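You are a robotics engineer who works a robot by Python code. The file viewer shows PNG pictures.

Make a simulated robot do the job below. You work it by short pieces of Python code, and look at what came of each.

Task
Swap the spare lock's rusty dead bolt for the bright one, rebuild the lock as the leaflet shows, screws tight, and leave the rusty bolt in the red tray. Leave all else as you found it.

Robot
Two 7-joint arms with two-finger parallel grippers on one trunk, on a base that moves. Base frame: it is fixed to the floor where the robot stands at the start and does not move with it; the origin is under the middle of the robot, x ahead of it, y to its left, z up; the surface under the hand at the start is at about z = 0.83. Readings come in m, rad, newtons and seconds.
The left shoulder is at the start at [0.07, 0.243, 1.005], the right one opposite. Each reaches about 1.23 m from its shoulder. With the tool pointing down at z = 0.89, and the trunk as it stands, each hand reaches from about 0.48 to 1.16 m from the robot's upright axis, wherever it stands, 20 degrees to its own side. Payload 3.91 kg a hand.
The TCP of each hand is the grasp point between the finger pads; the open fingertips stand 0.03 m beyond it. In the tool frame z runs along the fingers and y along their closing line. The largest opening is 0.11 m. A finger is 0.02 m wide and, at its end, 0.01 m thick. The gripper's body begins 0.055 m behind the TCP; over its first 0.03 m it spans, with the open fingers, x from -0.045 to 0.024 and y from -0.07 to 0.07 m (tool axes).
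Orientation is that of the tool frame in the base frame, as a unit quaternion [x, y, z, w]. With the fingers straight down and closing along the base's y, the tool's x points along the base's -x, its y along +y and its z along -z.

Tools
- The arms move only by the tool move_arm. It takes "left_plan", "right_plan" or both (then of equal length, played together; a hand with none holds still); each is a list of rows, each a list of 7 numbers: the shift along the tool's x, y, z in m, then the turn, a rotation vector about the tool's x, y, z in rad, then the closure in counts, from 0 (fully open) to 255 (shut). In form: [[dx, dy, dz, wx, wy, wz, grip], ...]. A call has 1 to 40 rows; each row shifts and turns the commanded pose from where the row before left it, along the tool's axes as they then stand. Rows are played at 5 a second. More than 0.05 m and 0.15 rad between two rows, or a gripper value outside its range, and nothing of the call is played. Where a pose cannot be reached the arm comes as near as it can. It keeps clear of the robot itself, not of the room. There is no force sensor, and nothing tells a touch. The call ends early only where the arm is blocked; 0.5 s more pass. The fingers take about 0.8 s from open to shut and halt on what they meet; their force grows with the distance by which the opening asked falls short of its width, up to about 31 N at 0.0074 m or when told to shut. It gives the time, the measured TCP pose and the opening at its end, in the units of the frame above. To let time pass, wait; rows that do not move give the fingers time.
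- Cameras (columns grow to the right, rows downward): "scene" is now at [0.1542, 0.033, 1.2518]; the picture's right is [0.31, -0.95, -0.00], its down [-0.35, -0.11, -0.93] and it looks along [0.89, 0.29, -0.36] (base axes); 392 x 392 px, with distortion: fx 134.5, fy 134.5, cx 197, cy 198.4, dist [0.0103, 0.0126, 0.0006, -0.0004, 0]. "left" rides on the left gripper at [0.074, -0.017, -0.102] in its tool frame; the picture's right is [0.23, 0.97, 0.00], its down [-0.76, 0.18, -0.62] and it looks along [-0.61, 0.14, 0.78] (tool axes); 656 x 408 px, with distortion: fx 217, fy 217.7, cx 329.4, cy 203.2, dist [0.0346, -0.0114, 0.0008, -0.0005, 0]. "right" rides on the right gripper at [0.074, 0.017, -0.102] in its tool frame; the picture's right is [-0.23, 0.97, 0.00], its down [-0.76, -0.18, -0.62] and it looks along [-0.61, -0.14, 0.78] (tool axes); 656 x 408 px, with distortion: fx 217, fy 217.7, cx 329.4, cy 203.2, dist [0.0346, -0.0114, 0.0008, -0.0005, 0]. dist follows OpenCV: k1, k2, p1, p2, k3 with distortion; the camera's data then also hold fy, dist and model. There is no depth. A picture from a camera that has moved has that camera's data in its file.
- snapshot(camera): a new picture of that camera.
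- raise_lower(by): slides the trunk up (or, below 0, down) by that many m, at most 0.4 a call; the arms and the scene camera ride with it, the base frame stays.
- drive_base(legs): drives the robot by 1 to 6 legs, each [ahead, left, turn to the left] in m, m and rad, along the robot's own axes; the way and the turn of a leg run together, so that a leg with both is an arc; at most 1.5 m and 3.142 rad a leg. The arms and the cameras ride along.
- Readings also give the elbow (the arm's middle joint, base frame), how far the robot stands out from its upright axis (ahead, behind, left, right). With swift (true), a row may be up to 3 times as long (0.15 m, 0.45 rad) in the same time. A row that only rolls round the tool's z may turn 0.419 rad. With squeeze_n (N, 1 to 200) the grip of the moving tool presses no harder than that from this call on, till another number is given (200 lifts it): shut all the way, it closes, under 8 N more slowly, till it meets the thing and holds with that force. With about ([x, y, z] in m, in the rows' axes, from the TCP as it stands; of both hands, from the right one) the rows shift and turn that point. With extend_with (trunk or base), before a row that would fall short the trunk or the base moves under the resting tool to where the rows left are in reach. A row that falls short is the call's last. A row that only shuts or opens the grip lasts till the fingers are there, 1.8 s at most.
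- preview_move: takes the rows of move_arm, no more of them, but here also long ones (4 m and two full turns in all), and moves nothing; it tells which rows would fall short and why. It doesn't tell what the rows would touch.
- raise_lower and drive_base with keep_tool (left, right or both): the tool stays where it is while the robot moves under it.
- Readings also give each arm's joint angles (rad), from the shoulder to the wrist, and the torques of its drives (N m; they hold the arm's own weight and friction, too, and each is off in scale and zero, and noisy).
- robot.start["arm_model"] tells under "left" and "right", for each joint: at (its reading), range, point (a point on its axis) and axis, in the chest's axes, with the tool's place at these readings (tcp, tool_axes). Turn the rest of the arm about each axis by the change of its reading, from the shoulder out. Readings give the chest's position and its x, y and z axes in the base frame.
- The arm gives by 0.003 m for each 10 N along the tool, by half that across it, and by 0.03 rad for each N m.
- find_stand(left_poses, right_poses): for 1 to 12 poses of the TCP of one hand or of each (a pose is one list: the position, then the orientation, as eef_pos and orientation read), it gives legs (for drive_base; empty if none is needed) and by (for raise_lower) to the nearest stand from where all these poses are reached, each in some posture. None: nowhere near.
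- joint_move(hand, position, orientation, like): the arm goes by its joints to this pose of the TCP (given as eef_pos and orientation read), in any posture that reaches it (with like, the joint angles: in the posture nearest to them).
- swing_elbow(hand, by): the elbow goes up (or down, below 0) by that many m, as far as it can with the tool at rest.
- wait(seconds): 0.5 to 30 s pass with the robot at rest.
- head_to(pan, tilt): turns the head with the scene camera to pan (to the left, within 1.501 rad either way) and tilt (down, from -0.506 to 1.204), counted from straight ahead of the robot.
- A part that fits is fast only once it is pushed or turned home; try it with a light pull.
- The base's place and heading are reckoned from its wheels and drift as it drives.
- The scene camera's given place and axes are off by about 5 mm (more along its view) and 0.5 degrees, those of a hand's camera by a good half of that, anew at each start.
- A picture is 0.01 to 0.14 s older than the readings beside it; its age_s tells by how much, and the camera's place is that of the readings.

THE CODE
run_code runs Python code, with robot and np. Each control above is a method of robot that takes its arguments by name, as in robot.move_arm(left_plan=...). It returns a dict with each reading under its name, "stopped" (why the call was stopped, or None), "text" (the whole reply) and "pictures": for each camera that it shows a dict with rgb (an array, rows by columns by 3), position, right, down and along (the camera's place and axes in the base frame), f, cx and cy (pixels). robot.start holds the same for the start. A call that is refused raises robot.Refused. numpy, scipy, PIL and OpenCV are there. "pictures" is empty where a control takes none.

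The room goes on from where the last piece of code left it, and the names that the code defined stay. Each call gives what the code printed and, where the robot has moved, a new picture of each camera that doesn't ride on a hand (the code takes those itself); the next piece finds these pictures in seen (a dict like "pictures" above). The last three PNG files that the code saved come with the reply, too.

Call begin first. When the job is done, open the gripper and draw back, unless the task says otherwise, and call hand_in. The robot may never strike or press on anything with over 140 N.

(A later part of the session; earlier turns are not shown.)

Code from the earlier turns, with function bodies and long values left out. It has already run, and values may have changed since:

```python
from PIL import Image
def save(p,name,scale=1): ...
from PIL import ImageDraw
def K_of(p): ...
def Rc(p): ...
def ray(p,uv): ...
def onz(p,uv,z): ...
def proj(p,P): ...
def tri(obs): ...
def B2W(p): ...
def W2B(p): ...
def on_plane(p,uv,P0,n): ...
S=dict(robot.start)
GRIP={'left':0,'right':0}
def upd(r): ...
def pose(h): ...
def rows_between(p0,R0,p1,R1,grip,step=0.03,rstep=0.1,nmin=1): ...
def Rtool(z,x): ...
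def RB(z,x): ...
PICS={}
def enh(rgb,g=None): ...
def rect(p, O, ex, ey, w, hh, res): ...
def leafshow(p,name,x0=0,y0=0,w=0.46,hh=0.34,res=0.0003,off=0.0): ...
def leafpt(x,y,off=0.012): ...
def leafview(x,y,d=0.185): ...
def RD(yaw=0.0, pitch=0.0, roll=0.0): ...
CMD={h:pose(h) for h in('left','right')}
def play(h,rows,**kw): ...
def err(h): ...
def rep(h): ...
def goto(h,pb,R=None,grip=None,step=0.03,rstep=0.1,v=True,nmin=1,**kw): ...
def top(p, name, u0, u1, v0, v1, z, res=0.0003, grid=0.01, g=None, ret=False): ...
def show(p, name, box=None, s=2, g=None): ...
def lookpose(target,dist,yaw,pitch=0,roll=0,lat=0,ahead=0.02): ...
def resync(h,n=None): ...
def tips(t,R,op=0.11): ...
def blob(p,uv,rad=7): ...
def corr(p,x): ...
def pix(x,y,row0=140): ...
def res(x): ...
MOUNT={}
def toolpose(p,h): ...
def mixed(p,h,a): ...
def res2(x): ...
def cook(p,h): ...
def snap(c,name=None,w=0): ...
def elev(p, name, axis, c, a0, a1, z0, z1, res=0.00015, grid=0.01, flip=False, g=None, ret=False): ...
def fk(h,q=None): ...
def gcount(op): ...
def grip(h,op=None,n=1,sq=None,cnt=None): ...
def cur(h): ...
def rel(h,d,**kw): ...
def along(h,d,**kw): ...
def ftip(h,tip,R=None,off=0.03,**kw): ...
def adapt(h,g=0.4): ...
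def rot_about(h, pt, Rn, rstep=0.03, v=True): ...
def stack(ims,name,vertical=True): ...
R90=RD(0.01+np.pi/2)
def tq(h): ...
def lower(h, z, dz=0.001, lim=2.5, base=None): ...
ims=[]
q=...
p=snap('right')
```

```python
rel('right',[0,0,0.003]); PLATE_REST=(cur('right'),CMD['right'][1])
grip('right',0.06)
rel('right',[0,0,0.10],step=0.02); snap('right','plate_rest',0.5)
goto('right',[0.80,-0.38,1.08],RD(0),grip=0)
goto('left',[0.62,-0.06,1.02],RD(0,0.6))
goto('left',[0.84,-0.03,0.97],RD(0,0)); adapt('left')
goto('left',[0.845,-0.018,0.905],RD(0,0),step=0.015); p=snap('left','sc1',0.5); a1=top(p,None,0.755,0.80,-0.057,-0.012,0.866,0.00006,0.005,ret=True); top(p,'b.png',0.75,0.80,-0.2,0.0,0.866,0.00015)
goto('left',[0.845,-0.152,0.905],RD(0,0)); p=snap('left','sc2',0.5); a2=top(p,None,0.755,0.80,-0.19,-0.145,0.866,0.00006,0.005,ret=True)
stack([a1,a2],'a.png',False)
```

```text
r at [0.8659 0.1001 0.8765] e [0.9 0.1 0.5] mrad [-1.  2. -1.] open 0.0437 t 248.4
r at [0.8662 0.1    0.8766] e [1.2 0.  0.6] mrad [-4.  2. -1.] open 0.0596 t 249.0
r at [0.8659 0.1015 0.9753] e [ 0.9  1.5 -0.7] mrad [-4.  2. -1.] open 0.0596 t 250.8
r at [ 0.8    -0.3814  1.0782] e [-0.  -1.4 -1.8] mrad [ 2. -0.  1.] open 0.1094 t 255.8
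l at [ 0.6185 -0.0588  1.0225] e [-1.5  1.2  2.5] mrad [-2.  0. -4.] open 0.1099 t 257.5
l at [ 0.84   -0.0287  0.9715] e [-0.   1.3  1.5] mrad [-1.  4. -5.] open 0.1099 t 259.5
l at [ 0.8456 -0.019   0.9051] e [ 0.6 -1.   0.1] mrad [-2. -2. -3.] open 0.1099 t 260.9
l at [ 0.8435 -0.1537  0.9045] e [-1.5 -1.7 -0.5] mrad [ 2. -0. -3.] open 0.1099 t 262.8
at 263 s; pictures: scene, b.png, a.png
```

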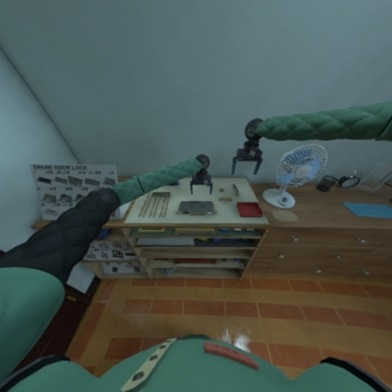

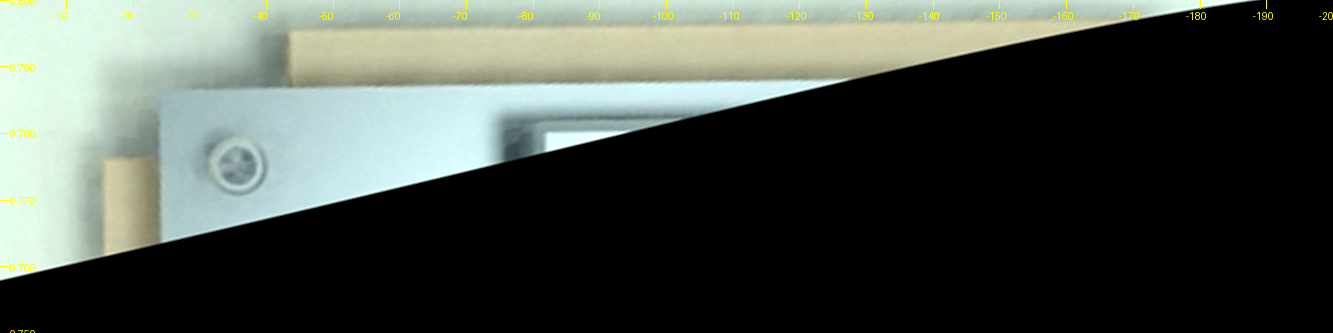

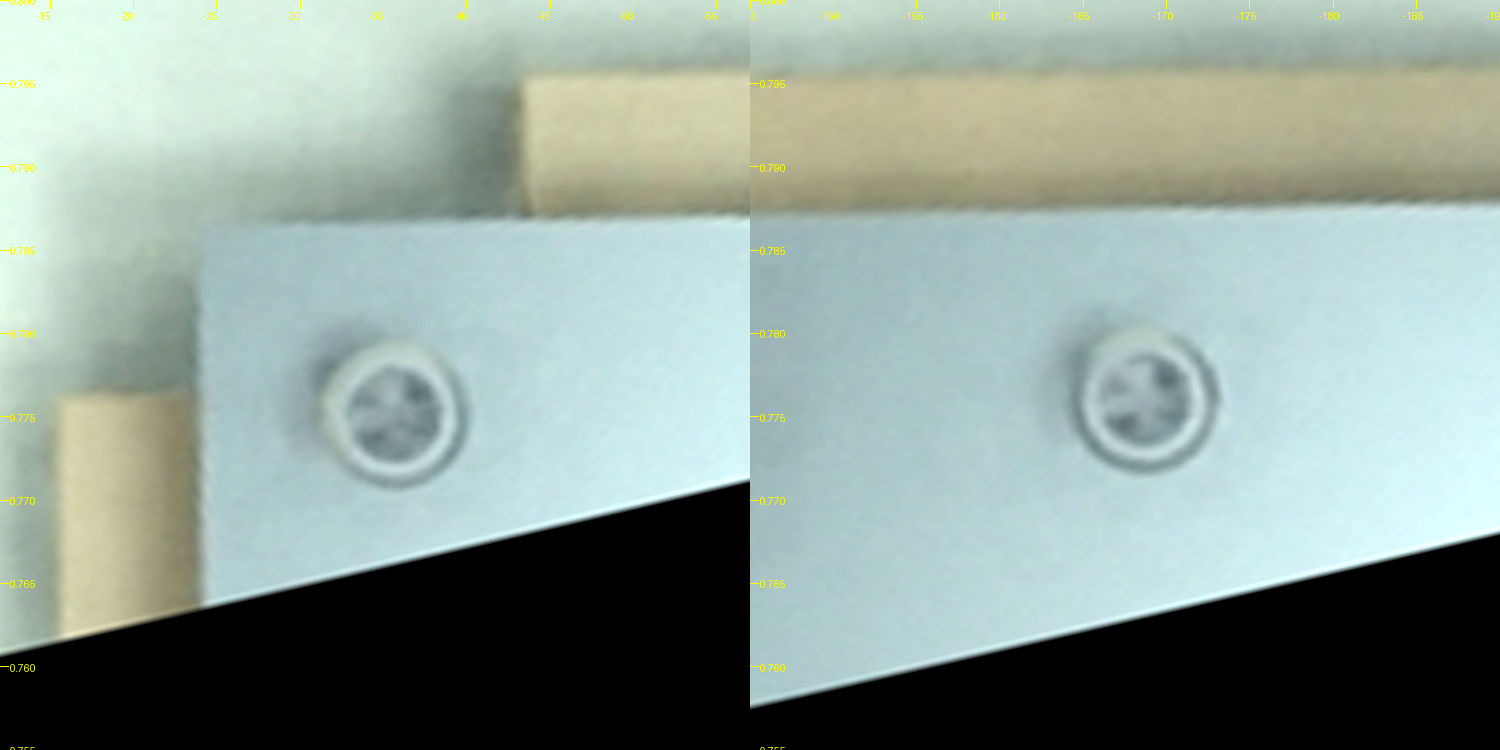

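```python
rel('left',[0,0,0.07])
goto('left',[0.93,0.11,0.95],RD(0,0.9)); p=snap('left','sd1',0.5); print(W2B(p['position']))
elev(p,'a.png','u',0.993,-0.02,0.24,0.82,0.89,0.00018)
Rs=RD(-1.441)
goto('left',[0.95,0.10,1.0],RD(-0.7,0.3))
goto('left',[0.995,0.10,0.96],Rs); adapt('left'); p=snap('left','sd2',0.5); print(W2B(p['position']))
top(p,'b.png',0.95,1.04,-0.02,0.24,0.855,0.00018)
top(PICS['sd0'],'c.png',0.95,1.04,-0.02,0.24,0.855,0.00018)
```

```text
l at [ 0.8458 -0.1519  0.9747] e [ 0.8  0.1 -0.3] mrad [ 0.  0. -5.] open 0.1099 t 264.2
l at [0.929  0.1082 0.9488] e [-1.  -1.8 -1.2] mrad [ 0. -3. -2.] open 0.1099 t 266.8
[0.8033 0.0929 0.9567]
l at [0.949  0.101  1.0005] e [-1.   1.   0.5] mrad [ 1. -4. -2.] open 0.1099 t 269.7
l at [0.995  0.0978 0.9598] e [-0.  -2.2 -0.2] mrad [-3.  0. -5.] open 0.1099 t 271.8
[0.9699 0.1671 1.062 ]
at 272 s; pictures: scene, a.png, b.png, c.png
```

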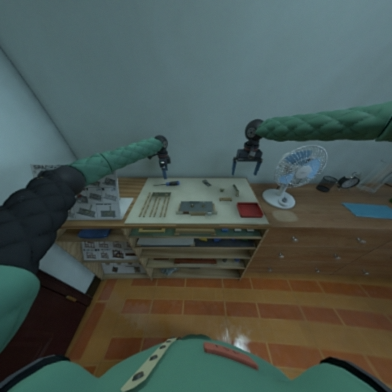

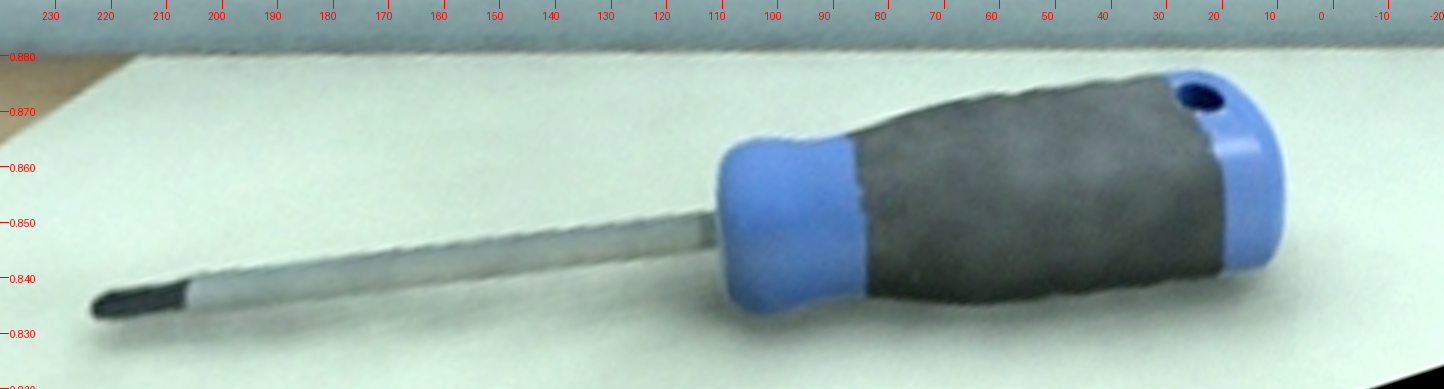

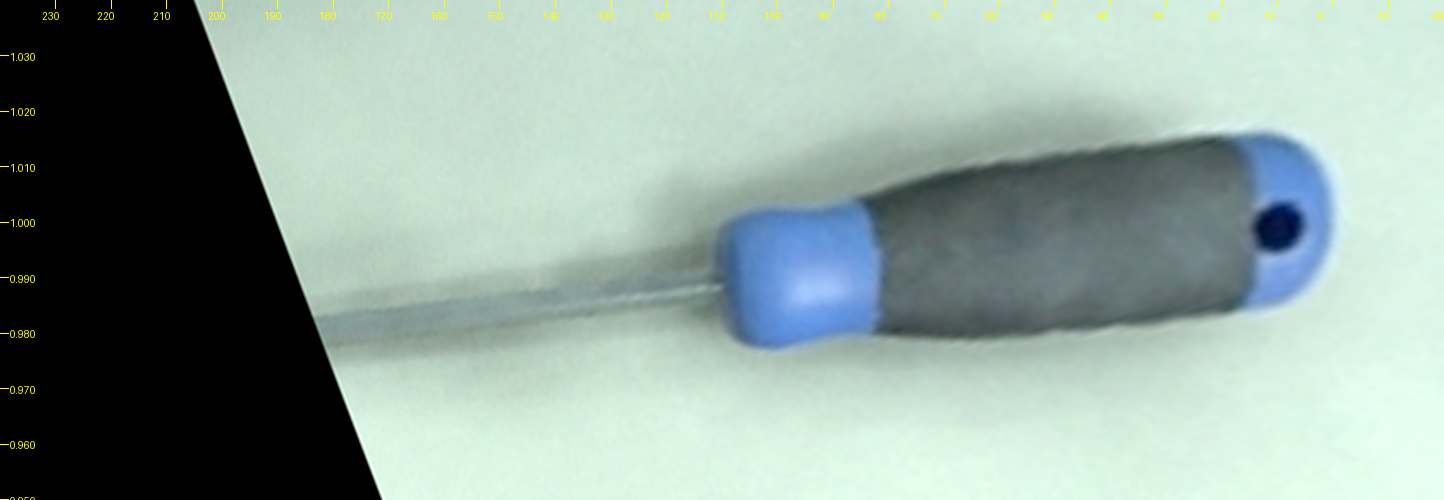

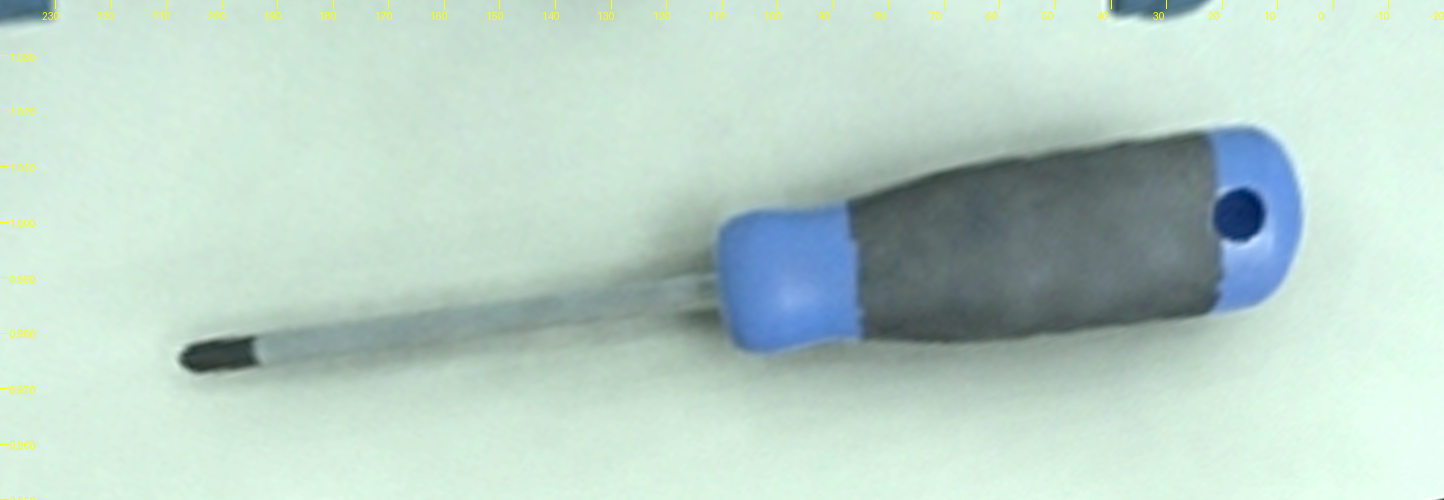

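```python
Rs=RD(-1.455,0.05)
goto('left',[0.9905,0.1005,0.92],Rs,grip=gcount(0.05)); adapt('left')
ftip('left',[0.9905,0.0995,0.844],Rs,off=0.029,step=0.008)
p=snap('left',None,0.5); show(p,'a.png',(150,140,520,408),3)
grip('left',cnt=255,sq=200)
SD_REST=(cur('left'),CMD['left'][1],W2B(pose('left')[0]))
rel('left',[0,0,0.03],step=0.006)
p=snap('left','sd3',0.5); show(p,'b.png',(150,140,520,408),3)
```

```text
l at [0.9912 0.1    0.9191] e [ 0.7 -0.5 -0.9] mrad [2. 0. 1.] open 0.0506 t 273.2
l at [0.99   0.0999 0.8748] e [-0.4 -1.1  1.8] mrad [ 5.  0. -1.] open 0.0506 t 274.9
l at [0.9903 0.1003 0.8744] e [-0.  -0.7  1.4] mrad [-5. -0.  1.] open 0.0264 t 276.4
l at [0.9887 0.1026 0.9032] e [-1.6  1.6  0.2] mrad [-5. -0.  1.] open 0.0264 t 277.8
at 278 s; pictures: scene, a.png, b.png
```

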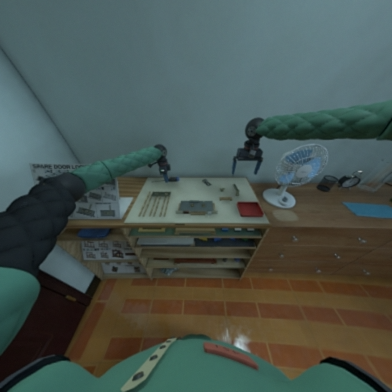

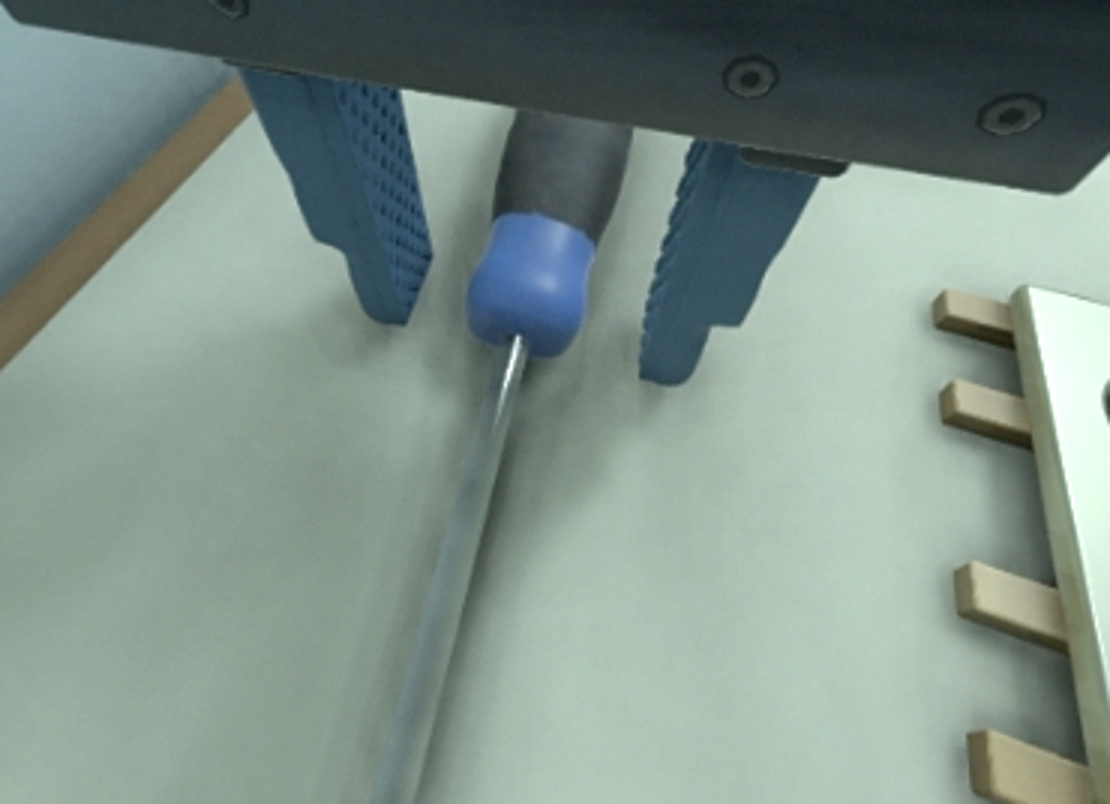

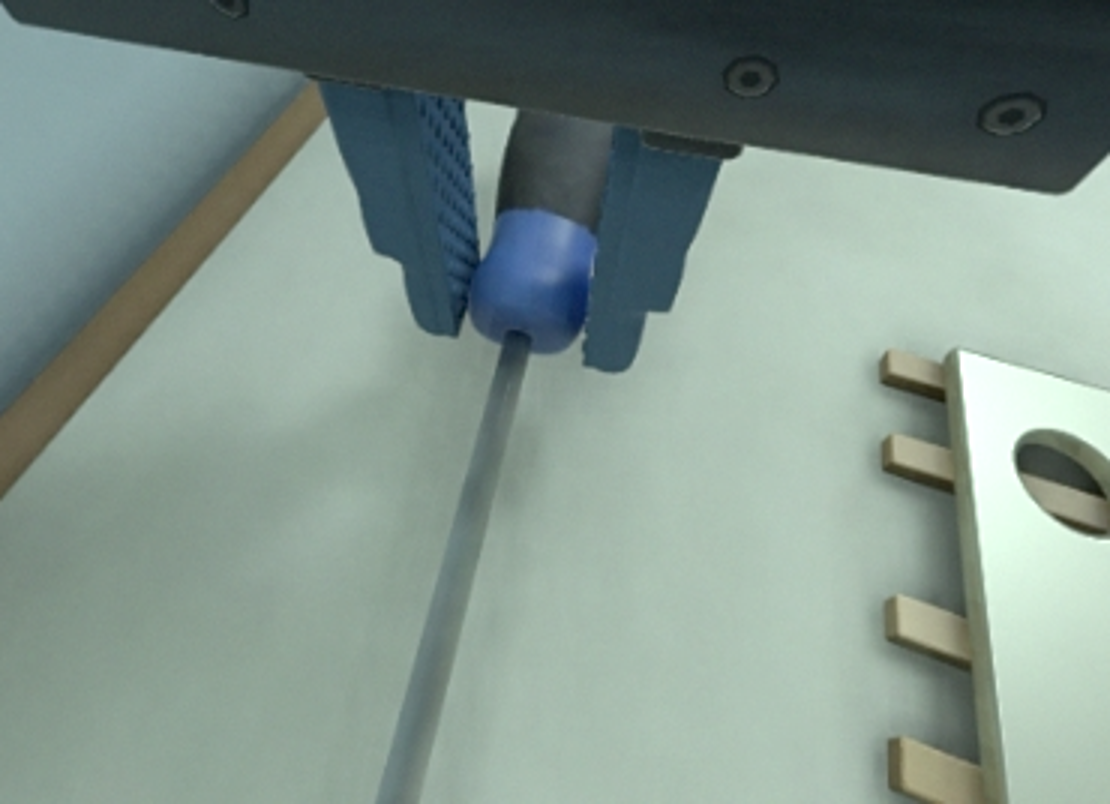

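```python
rel('left',[-0.05,-0.08,0.14])
RLh=RB([0.5,-0.866,0],[0,0,-1])
goto('left',[0.85,-0.12,1.03],RLh,rstep=0.08); adapt('left'); print(fk('left'))
SDax=cur('left')+0.022*np.array([0.5,-0.866,0])
RRh=RD(0.524)
goto('right',[0.83,-0.30,1.20],RRh,grip=gcount(0.06))
goto('right',SDax+[0,0,0.14],RRh); adapt('right')
p=snap('right','ho0',0.5); show(p,'a.png',(150,140,520,408),3)
q=snap('left','ho0L'); show(q,'b.png'); print(SDax)
```

```text
l at [0.9359 0.0214 1.0453] e [-4.4  0.5  2.3] mrad [-2. -3.  2.] open 0.0264 t 280.7
l at [ 0.8487 -0.1213  1.0288] e [-1.3 -1.3 -1.2] mrad [ 2.  0. -2.] open 0.0263 t 285.7
[[ 0.0679  0.0215  1.203 ]
 [ 0.0674  0.1081  1.2033]
 [ 0.1664  0.2068  1.1209]
 [ 0.4252  0.4132  0.9335]
 [ 0.547   0.3054  0.9552]
 [ 0.7447  0.0422  1.0377]
 [ 0.7723 -0.0054  1.0379]
 [ 0.8399 -0.1222  1.038 ]]
r at [ 0.8289 -0.2985  1.1997] e [-1.1  1.5 -0.3] mrad [ 2. -2. -2.] open 0.0601 t 287.5
r at [ 0.8626 -0.1364  1.1664] e [ 2.2  3.2 -3.1] mrad [ 2. -2. -2.] open 0.0601 t 289.9
[ 0.8605 -0.1396  1.0295]
at 290 s; pictures: scene, a.png, b.png
```

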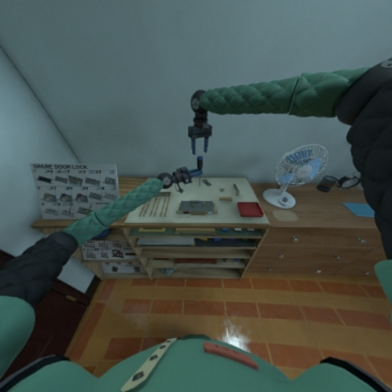

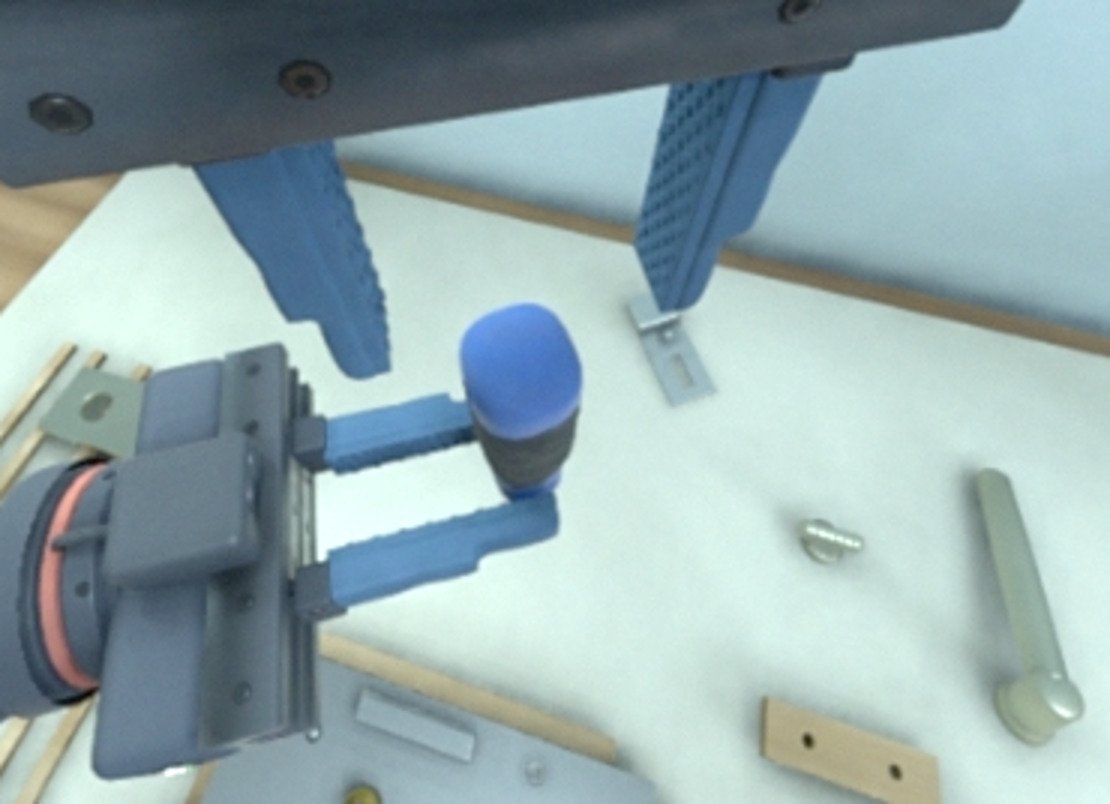

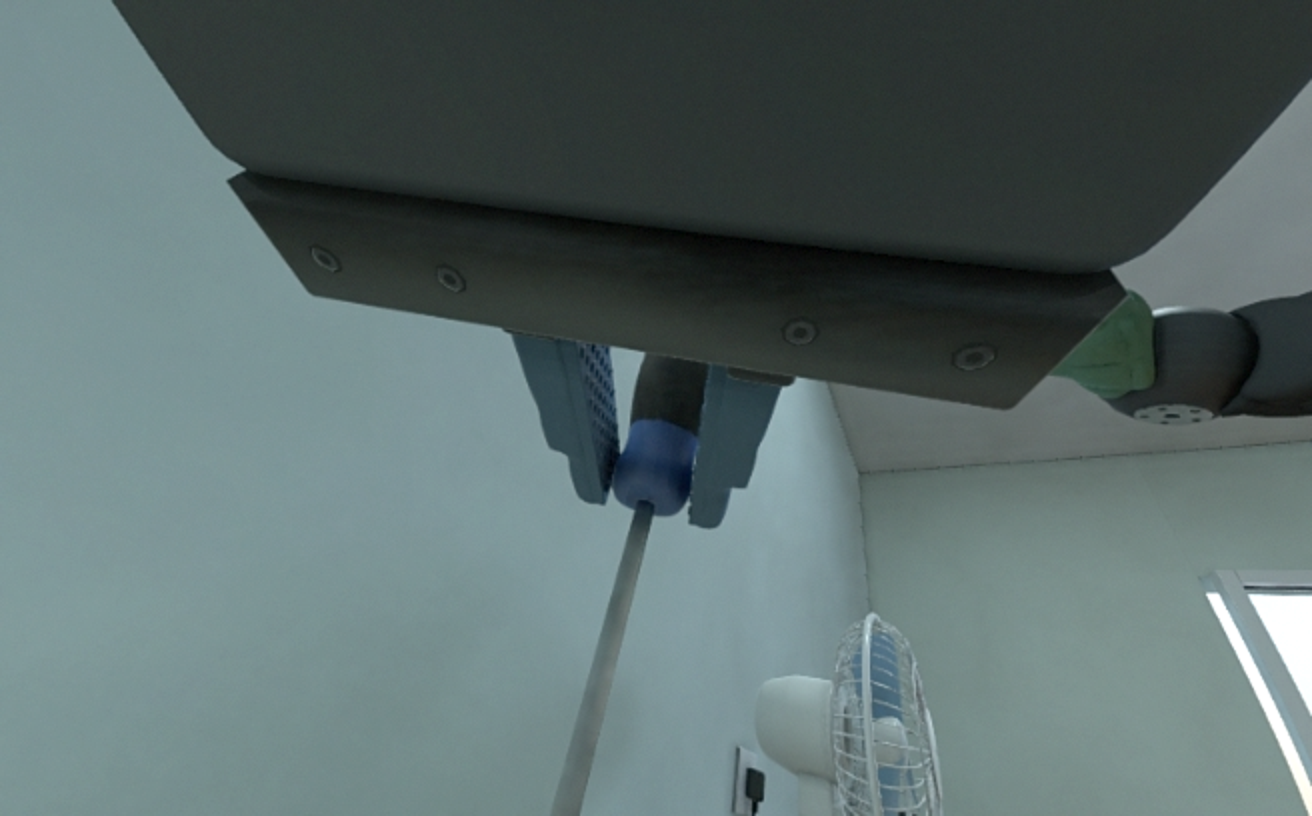

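```python
def trect(p,O,ex,ey,w,hh,res,tool=None,lines=(),grid=0.01,g=None):
    tp,tR=tool or p['tool']
    O=np.array(O,float);ex=np.array(ex,float);ey=np.array(ey,float)
    im=rect(p,W2B(tp+tR.apply(O)),W2B(tR.apply(ex)),W2B(tR.apply(ey)),w,hh,res)
    im=Image.fromarray(enh(im,g)); d=ImageDraw.Draw(im)
    a0=O@ex;b0=O@ey
    for a in np.arange(np.ceil(a0/grid)*grid,a0+w,grid):
        x=(a-a0)/res; d.line([(x,0),(x,8)],fill=(255,0,0)); d.text((x-8,10),'%.0f'%(a*1000*ex.sum()),fill=(255,0,0))
    for b in np.arange(np.ceil(b0/grid)*grid,b0+hh,grid):
        y=(b-b0)/res; d.line([(0,y),(8,y)],fill=(255,0,0)); d.text((10,y-5),'%.0f'%(b*1000*ey.sum()),fill=(255,0,0))
    for a in lines:
        x=(a*ex.sum()-a0)/res
        for y in range(0,im.height,12): d.line([(x,y),(x,y+3)],fill=(255,255,0))
    return im
i1=trect(q,[-0.04,0.03,0.022],[0,-1,0],[1,0,0],0.06,0.14,0.00013,lines=[0])
i1.save('a.png')
# side view by the right camera, along the left hand's closing line
goto('right',SDax+[-0.10,-0.06,0.14],RD(0.524,0.3))
goto('right',SDax+[-0.11,-0.065,0.065],RD(0.524,0.9)); p=snap('right','ho1',0.5); show(p,'c.png')
i2=trect(p,[-0.11,0,-0.01],[0,0,1],[1,0,0],0.065,0.24,0.0002,tool=q['tool'],lines=[0.022]); i2.save('b.png')
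```

```text
r at [ 0.7595 -0.2017  1.1681] e [-1.  -2.1 -1.4] mrad [-3.  1. -4.] open 0.0601 t 292.2
r at [ 0.7507 -0.2072  1.0919] e [ 0.2 -2.6 -2.6] mrad [ 1.  5. -4.] open 0.0601 t 294.5
at 295 s; pictures: scene, a.png, c.png, b.png
```

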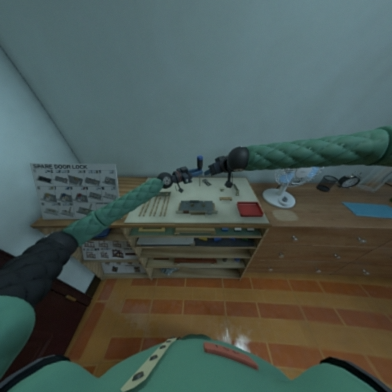

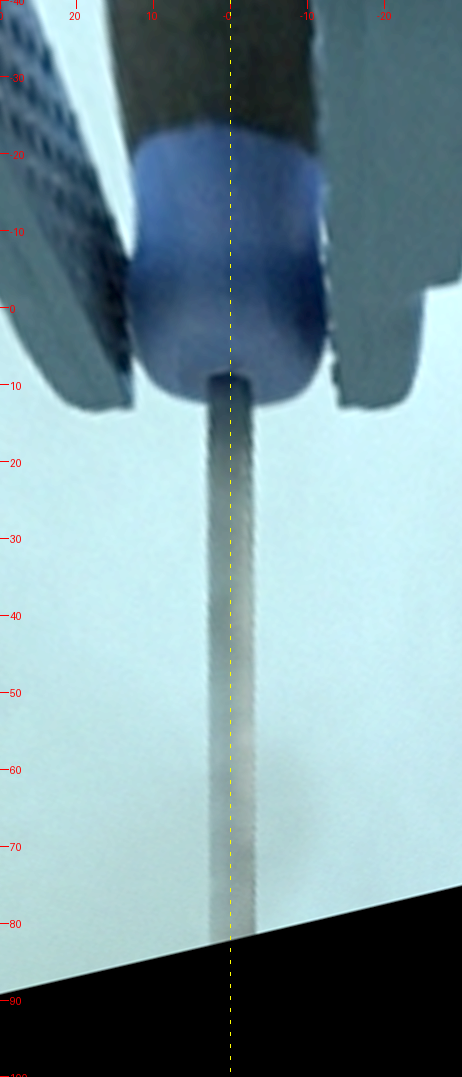

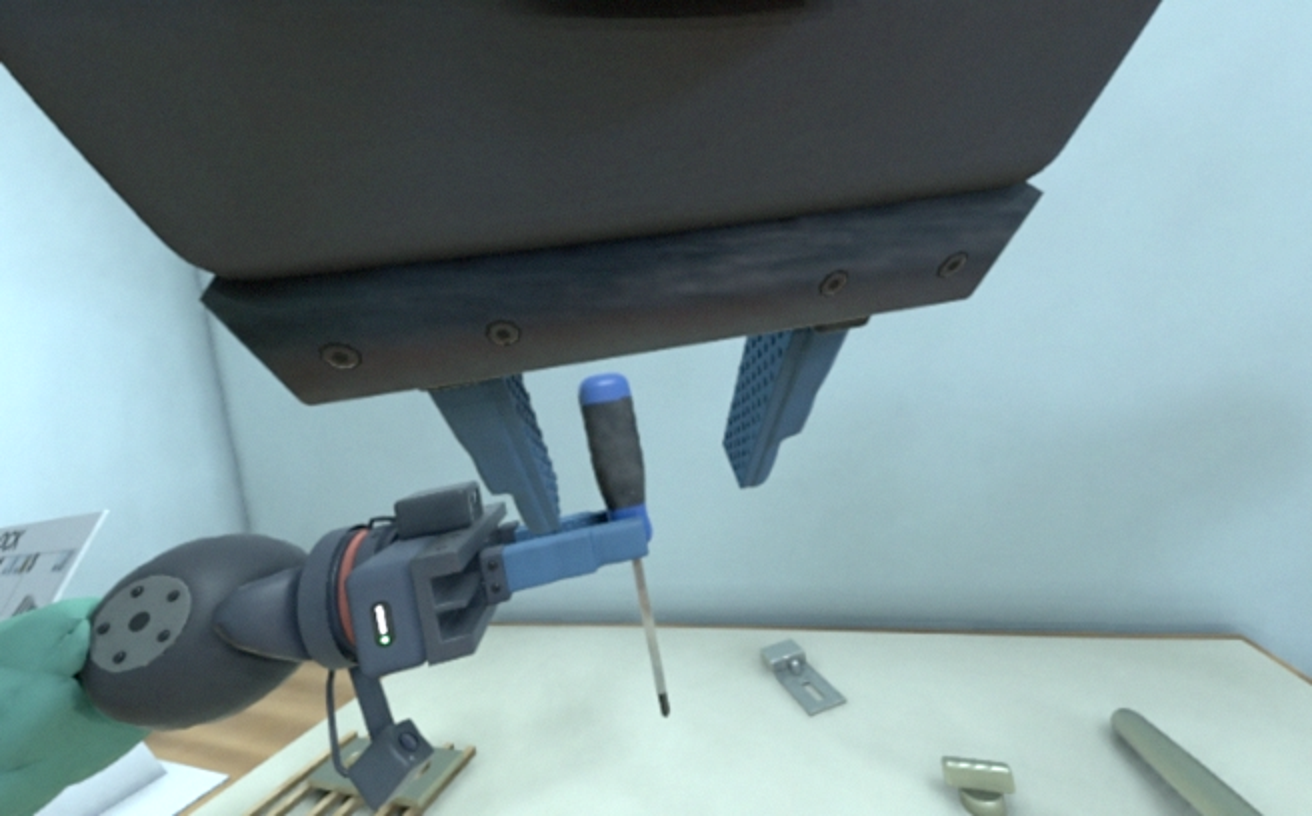

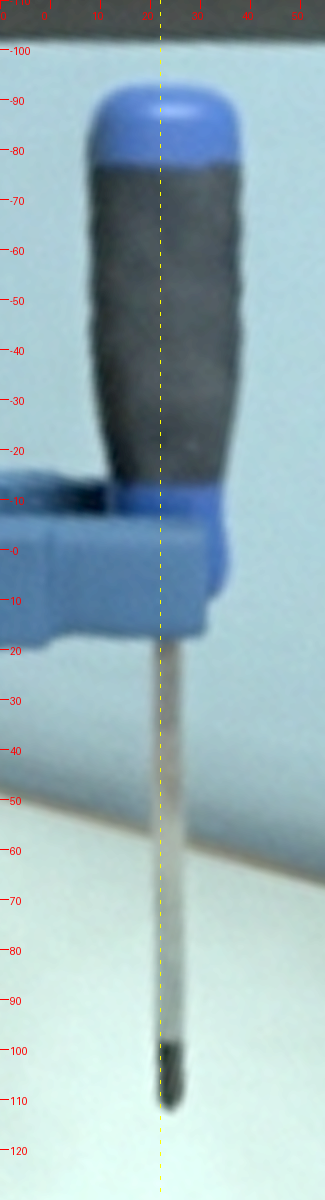

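```python
tpL,tRL=q['tool']
def Lpt(x): return W2B(tpL+tRL.apply(x))
butt=Lpt([-0.093,0.0003,0.023]); tipS=Lpt([0.1125,-0.0005,0.024]); axd=(tipS-butt)/np.linalg.norm(tipS-butt); print(butt,tipS,axd)
RA=RB(axd,[0.5,-0.866,0]); RG=RB(axd,[-0.866,-0.5,0])
goto('right',SDax+[-0.10,-0.06,0.15],RD(0.524,0.3))
goto('right',butt-axd*0.05,RA); adapt('right')
goto('right',butt+axd*0.034,RA,step=0.01)
p=snap('right','ho2',0.5); trect(p,[0,0.04,-0.05],[0,-1,0],[0,0,1],0.08,0.24,0.0002,lines=[0]).save('a.png')
```

```text
[ 0.8604 -0.139   1.1234] [ 0.8604 -0.1404  0.9179] [ 0.0001 -0.0066 -1.    ]
r at [ 0.7603 -0.2015  1.178 ] e [-0.2 -2.  -1.5] mrad [ 1.  4. -1.] open 0.0601 t 296.6
r at [ 0.861  -0.1396  1.1726] e [ 0.7 -0.9 -0.8] mrad [ 1.  2. -4.] open 0.0601 t 300.3
r at [ 0.8621 -0.1407  1.0902] e [ 1.7 -1.4  0.8] mrad [ 0.  5. -1.] open 0.0601 t 303.3
at 304 s; pictures: scene, a.png
```

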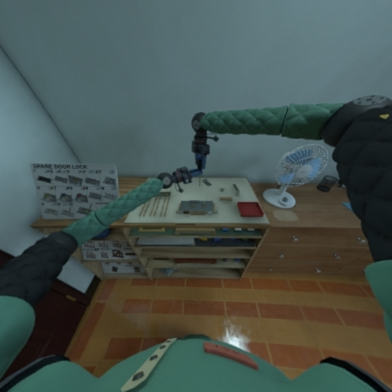

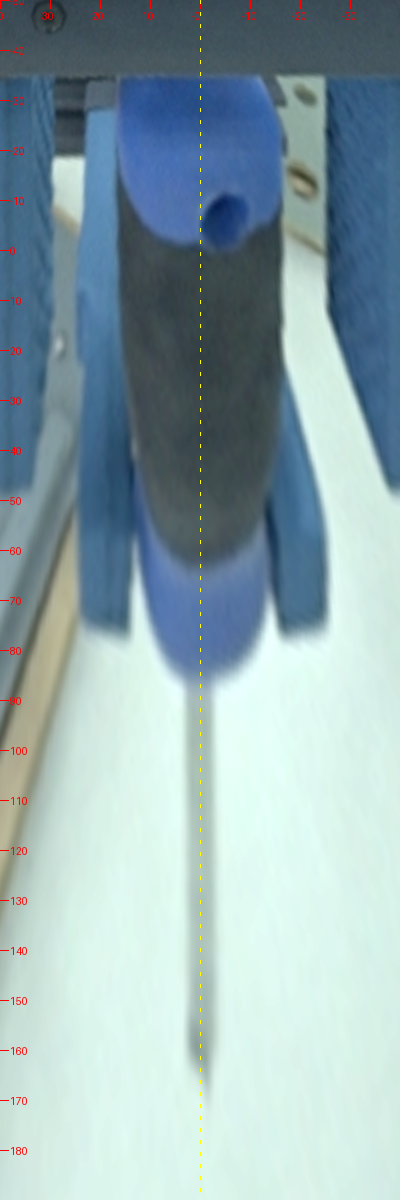

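```python
def roll(h,a,step=0.3,dz=0.0,v=True):
    n=max(1,int(np.ceil(abs(a)/step))); play(h,[[0,0,dz/n,0,0,a/n,GRIP[h]]]*n)
    if v: rep(h)
roll('right',np.pi/2)
p=snap('right','ho3',0.5); i1=trect(p,[0,0.04,-0.05],[0,-1,0],[0,0,1],0.08,0.24,0.0002,lines=[0]); i1.save('a.png')
```

```text
r at [ 0.8615 -0.1405  1.0892] e [ 1.1 -1.2 -0.2] mrad [-4.  1.  1.] open 0.0601 t 305.3
at 306 s; pictures: scene, a.png
```

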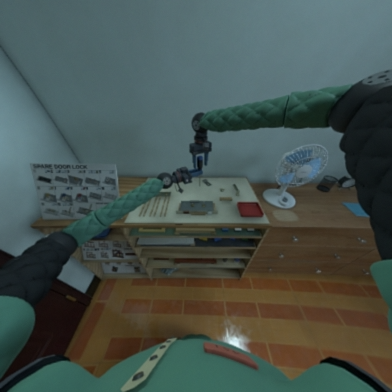

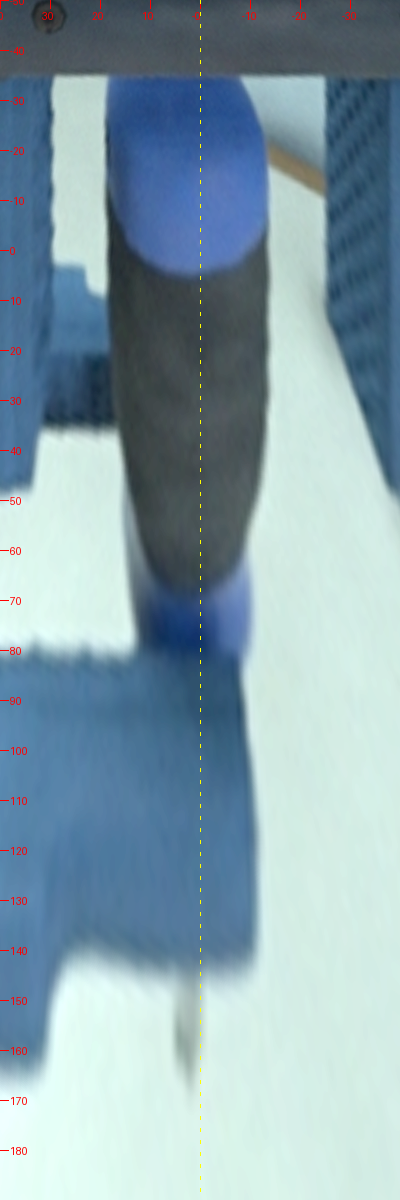

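```python
play('right',[[0,0.002,0,0,0,0,GRIP['right']]]); rep('right')
p=snap('right','ho4',0.5); i1=trect(p,[0,0.04,-0.05],[0,-1,0],[0,0,1],0.08,0.24,0.0002,lines=[0])
grip('right',cnt=255,sq=200)
p=snap('right','ho5',0.5); i2=trect(p,[0,0.04,-0.05],[0,-1,0],[0,0,1],0.08,0.24,0.0002,lines=[0])
stack([i1,i2],'a.png',False)
```

```text
r at [ 0.86   -0.1391  1.0901] e [ 0.6 -1.5  0.7] mrad [-2.  5.  4.] open 0.0601 t 306.3
r at [ 0.8597 -0.1391  1.09  ] e [ 0.3 -1.5  0.6] mrad [-4.  5.  4.] open 0.0287 t 307.6
at 308 s; pictures: scene, a.png
```

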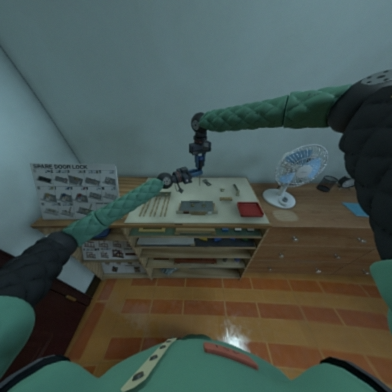

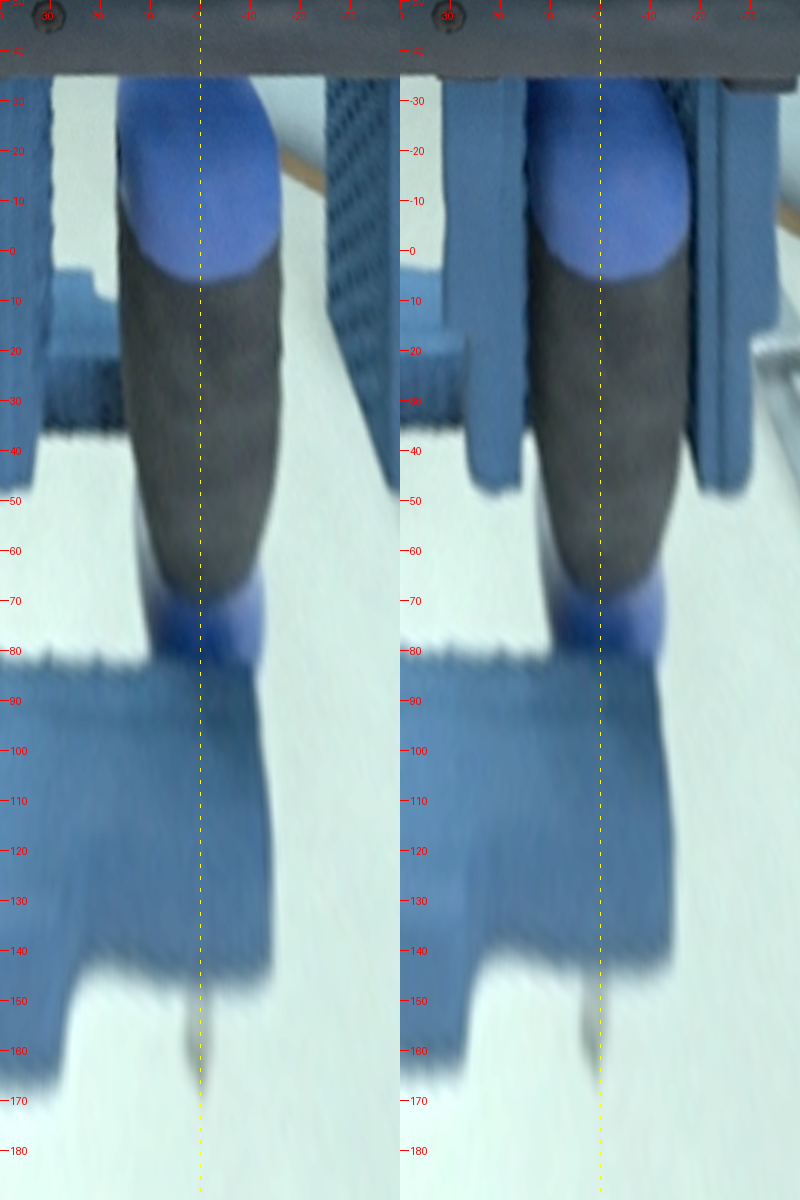

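```python
HO=dict(L=(cur('left'),CMD['left'][1]),R=(cur('right'),CMD['right'][1]),pic=PICS['ho5'])
grip('left',0.07)
p=snap('right','ho6',0.5); i1=trect(p,[0,0.04,-0.05],[0,-1,0],[0,0,1],0.08,0.24,0.0002,lines=[0])
along('left',-0.07,step=0.015)
p=snap('right','ho7',0.5); i2=trect(p,[0,0.04,-0.05],[0,-1,0],[0,0,1],0.08,0.24,0.0002,lines=[0]); stack([i1,i2],'a.png',False)
SC1=np.array([0.775,-0.0357,0.866]); SC2=np.array([0.776,-0.1688,0.866])
def obspose(target,yaw,dist=0.13,dz=0.04,pitch=1.15,h='left',lat=0.0):
    R=RD(yaw,pitch); cam=np.array(target)-dist*np.array([np.cos(yaw),np.sin(yaw),0])+[0,0,dz]+lat*np.array([-np.sin(yaw),np.cos(yaw),0])
    return cam-W2B(R.apply(MOUNT[h][0])),R
t,R=obspose(SC1,-0.8,lat=-0.017); print(t,tips(t,R))
goto('left',t+[-0.06,0.06,0.07],R,grip=0); print(fk('left')[3:6])
print([l for l in S['text'].split('\n') if 'allow' in l])
goto('right',[0.80,-0.07,1.09],RD(0.524)); adapt('right')
print([l for l in S['text'].split('\n') if 'allow' in l], S['right_joint angles'])
```

```text
l at [ 0.8485 -0.1198  1.0301] e [-0.9  0.8  0.6] mrad [-7.  3. -1.] open 0.0705 t 309.6
l at [ 0.8107 -0.0583  1.0312] e [-3.8  1.6  1.6] mrad [-6.  2.  0.] open 0.0705 t 311.6
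[ 0.7715 -0.0316  0.9307] [[ 0.7468 -0.0994  0.9276]
 [ 0.8401 -0.0089  0.9276]
 [ 0.7411 -0.0936  0.9093]
 [ 0.8344 -0.003   0.9093]]
l at [0.7125 0.0293 1.0036] e [1.  0.9 2.9] mrad [1. 5. 5.] open 0.1099 t 313.7
[[0.2964 0.5473 0.9777]
 [0.4087 0.4308 1.0046]
 [0.5808 0.1506 1.0884]]
["left joints allow a turn about the tool's z of: [5.236, -3.491]"]
r at [ 0.7995 -0.0735  1.0893] e [-0.5 -3.5 -0.7] mrad [-3.  8.  5.] open 0.0287 t 314.8
["right joints allow a turn about the tool's z of: [2.618, -3.665]"] [1.955, 0.326, -1.941, 1.588, 1.936, -1.337, 0.63]
at 315 s; pictures: scene, a.png
```

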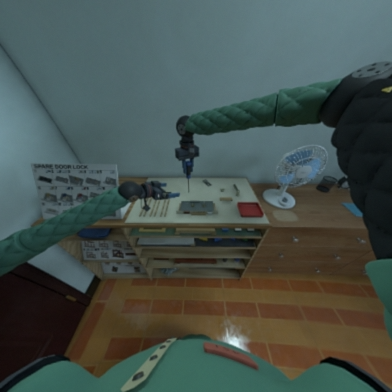

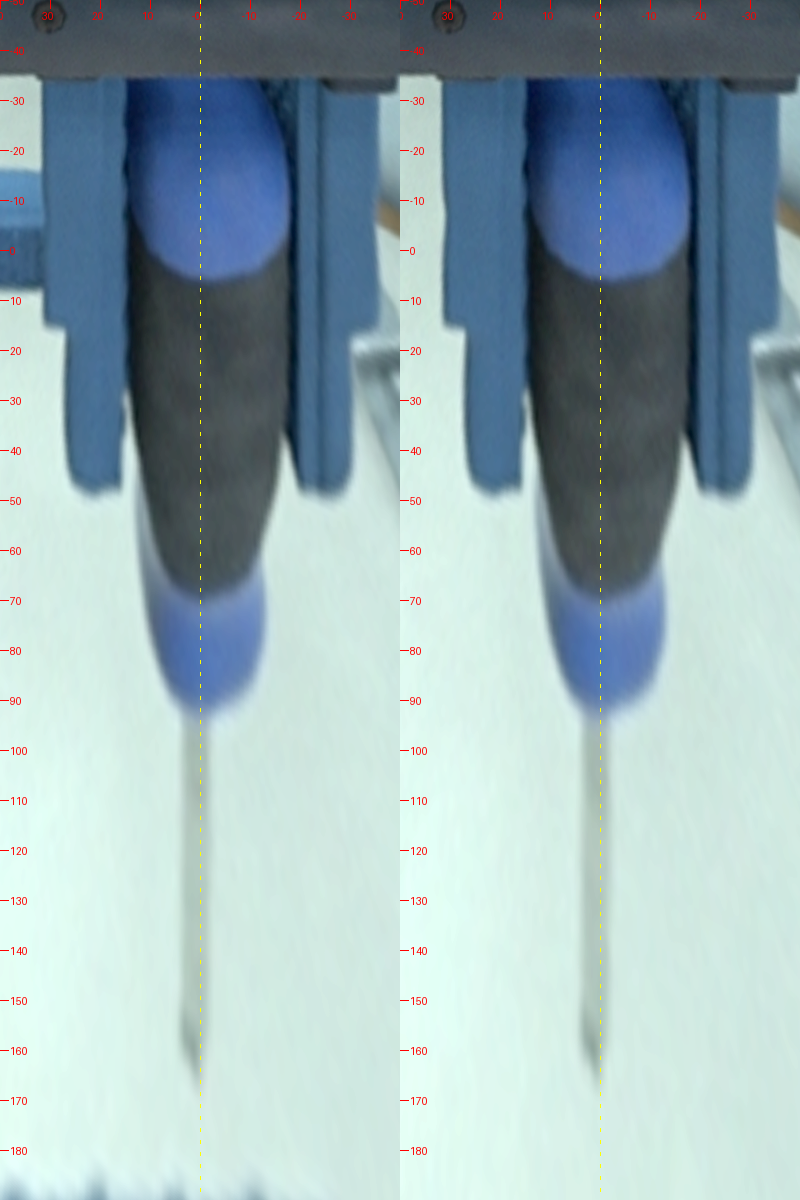

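```python
TIP=np.array([0,0.001,0.1715])
def tipgo(t,R=None,**kw):
    R=R or CMD['right'][1]; return goto('right',np.array(t)-W2B(R.apply(TIP)),R,**kw)
tipgo(SC1+[0,0,0.012],step=0.015)
t,R=obspose(SC1,-0.8,0.16,lat=-0.017)
goto('left',t,R,step=0.015); adapt('left')
def face(p,C,w=0.03,z0=-0.008,z1=0.035,res=0.0001,g=None,lines=(0,)):
    # upright plane through C that faces the camera
    C=np.array(C,float); d=C-W2B(p['position']); d[2]=0; d/=np.linalg.norm(d); ex=np.array([d[1],-d[0],0])
    im=Image.fromarray(enh(rect(p,C-ex*w/2+[0,0,z1],ex,[0,0,-1],w,z1-z0,res),g)); dr=ImageDraw.Draw(im)
    for a in np.arange(-np.floor(w/2/0.005)*0.005,w/2,0.005):
        x=(a+w/2)/res; dr.line([(x,0),(x,6)],fill=(255,0,0)); dr.text((x-5,7),'%.0f'%(a*1000),fill=(255,0,0))
    for z in np.arange(np.ceil((C[2]+z0)/0.005)*0.005,C[2]+z1,0.005):
        y=(C[2]+z1-z)/res; dr.line([(0,y),(6,y)],fill=(255,0,0)); dr.text((8,y-5),'%.0f'%(z*1000),fill=(255,0,0))
    for a in lines:
        for y in range(0,im.height,14): dr.line([((a+w/2)/res,y),((a+w/2)/res,y+2)],fill=(255,255,0))
    im.ex=ex
    return im
roll('right',2.36-S['right_joint angles'][6])
ims=[];ims2=[]
for i in range(4):
    q=snap('left','ec%d'%i,0.5); ims.append(face(q,SC1)); p=snap('right','ecR%d'%i); ims2.append(face(p,SC1,z0=-0.02,z1=0.03)); print(S['right_joint angles'],ims[-1].ex,ims2[-1].ex)
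    if i<3: roll('right',-np.pi/2)
Image.fromarray(np.vstack([np.hstack(ims),np.hstack(ims2)])).save('a.png'); show(q,'b.png')
```

```text
r at [ 0.7779 -0.0343  1.0472] e [ 1.9  2.  -2.3] mrad [-2.  5.  3.] open 0.0287 t 315.9
l at [ 0.7507 -0.0083  0.9301] e [ 0.   1.8 -0.6] mrad [-1.  3.  3.] open 0.1099 t 317.5
r at [ 0.7757 -0.036   1.0475] e [-0.3  0.4 -2. ] mrad [-0. -2. -6.] open 0.0287 t 319.2
[2.063, 0.202, -2.147, 1.616, 2.079, -1.133, 2.293] [-0.6447 -0.7644  0.    ] [-0.9805 -0.1963  0.    ]
r at [ 0.7765 -0.0355  1.0492] e [ 0.5  0.9 -0.3] mrad [1. 1. 2.] open 0.0287 t 321.2
[1.929, 0.269, -1.962, 1.614, 1.913, -1.278, 0.794] [-0.6448 -0.7643  0.    ] [ 0.2013 -0.9795  0.    ]
r at [ 0.7745 -0.0366  1.0498] e [-1.5 -0.3  0.3] mrad [-5.  2.  1.] open 0.0287 t 323.4
[1.833, 0.302, -1.833, 1.616, 1.812, -1.382, -0.745] [-0.6448 -0.7643  0.    ] [0.9759 0.2182 0.    ]
r at [ 0.7753 -0.0377  1.0497] e [-0.7 -1.4  0.2] mrad [-1. -5.  2.] open 0.0287 t 325.4
[1.761, 0.319, -1.74, 1.621, 1.737, -1.452, -2.299] [-0.6448 -0.7643  0.    ] [-0.1858  0.9826  0.    ]
at 326 s; pictures: scene, a.png, b.png
```

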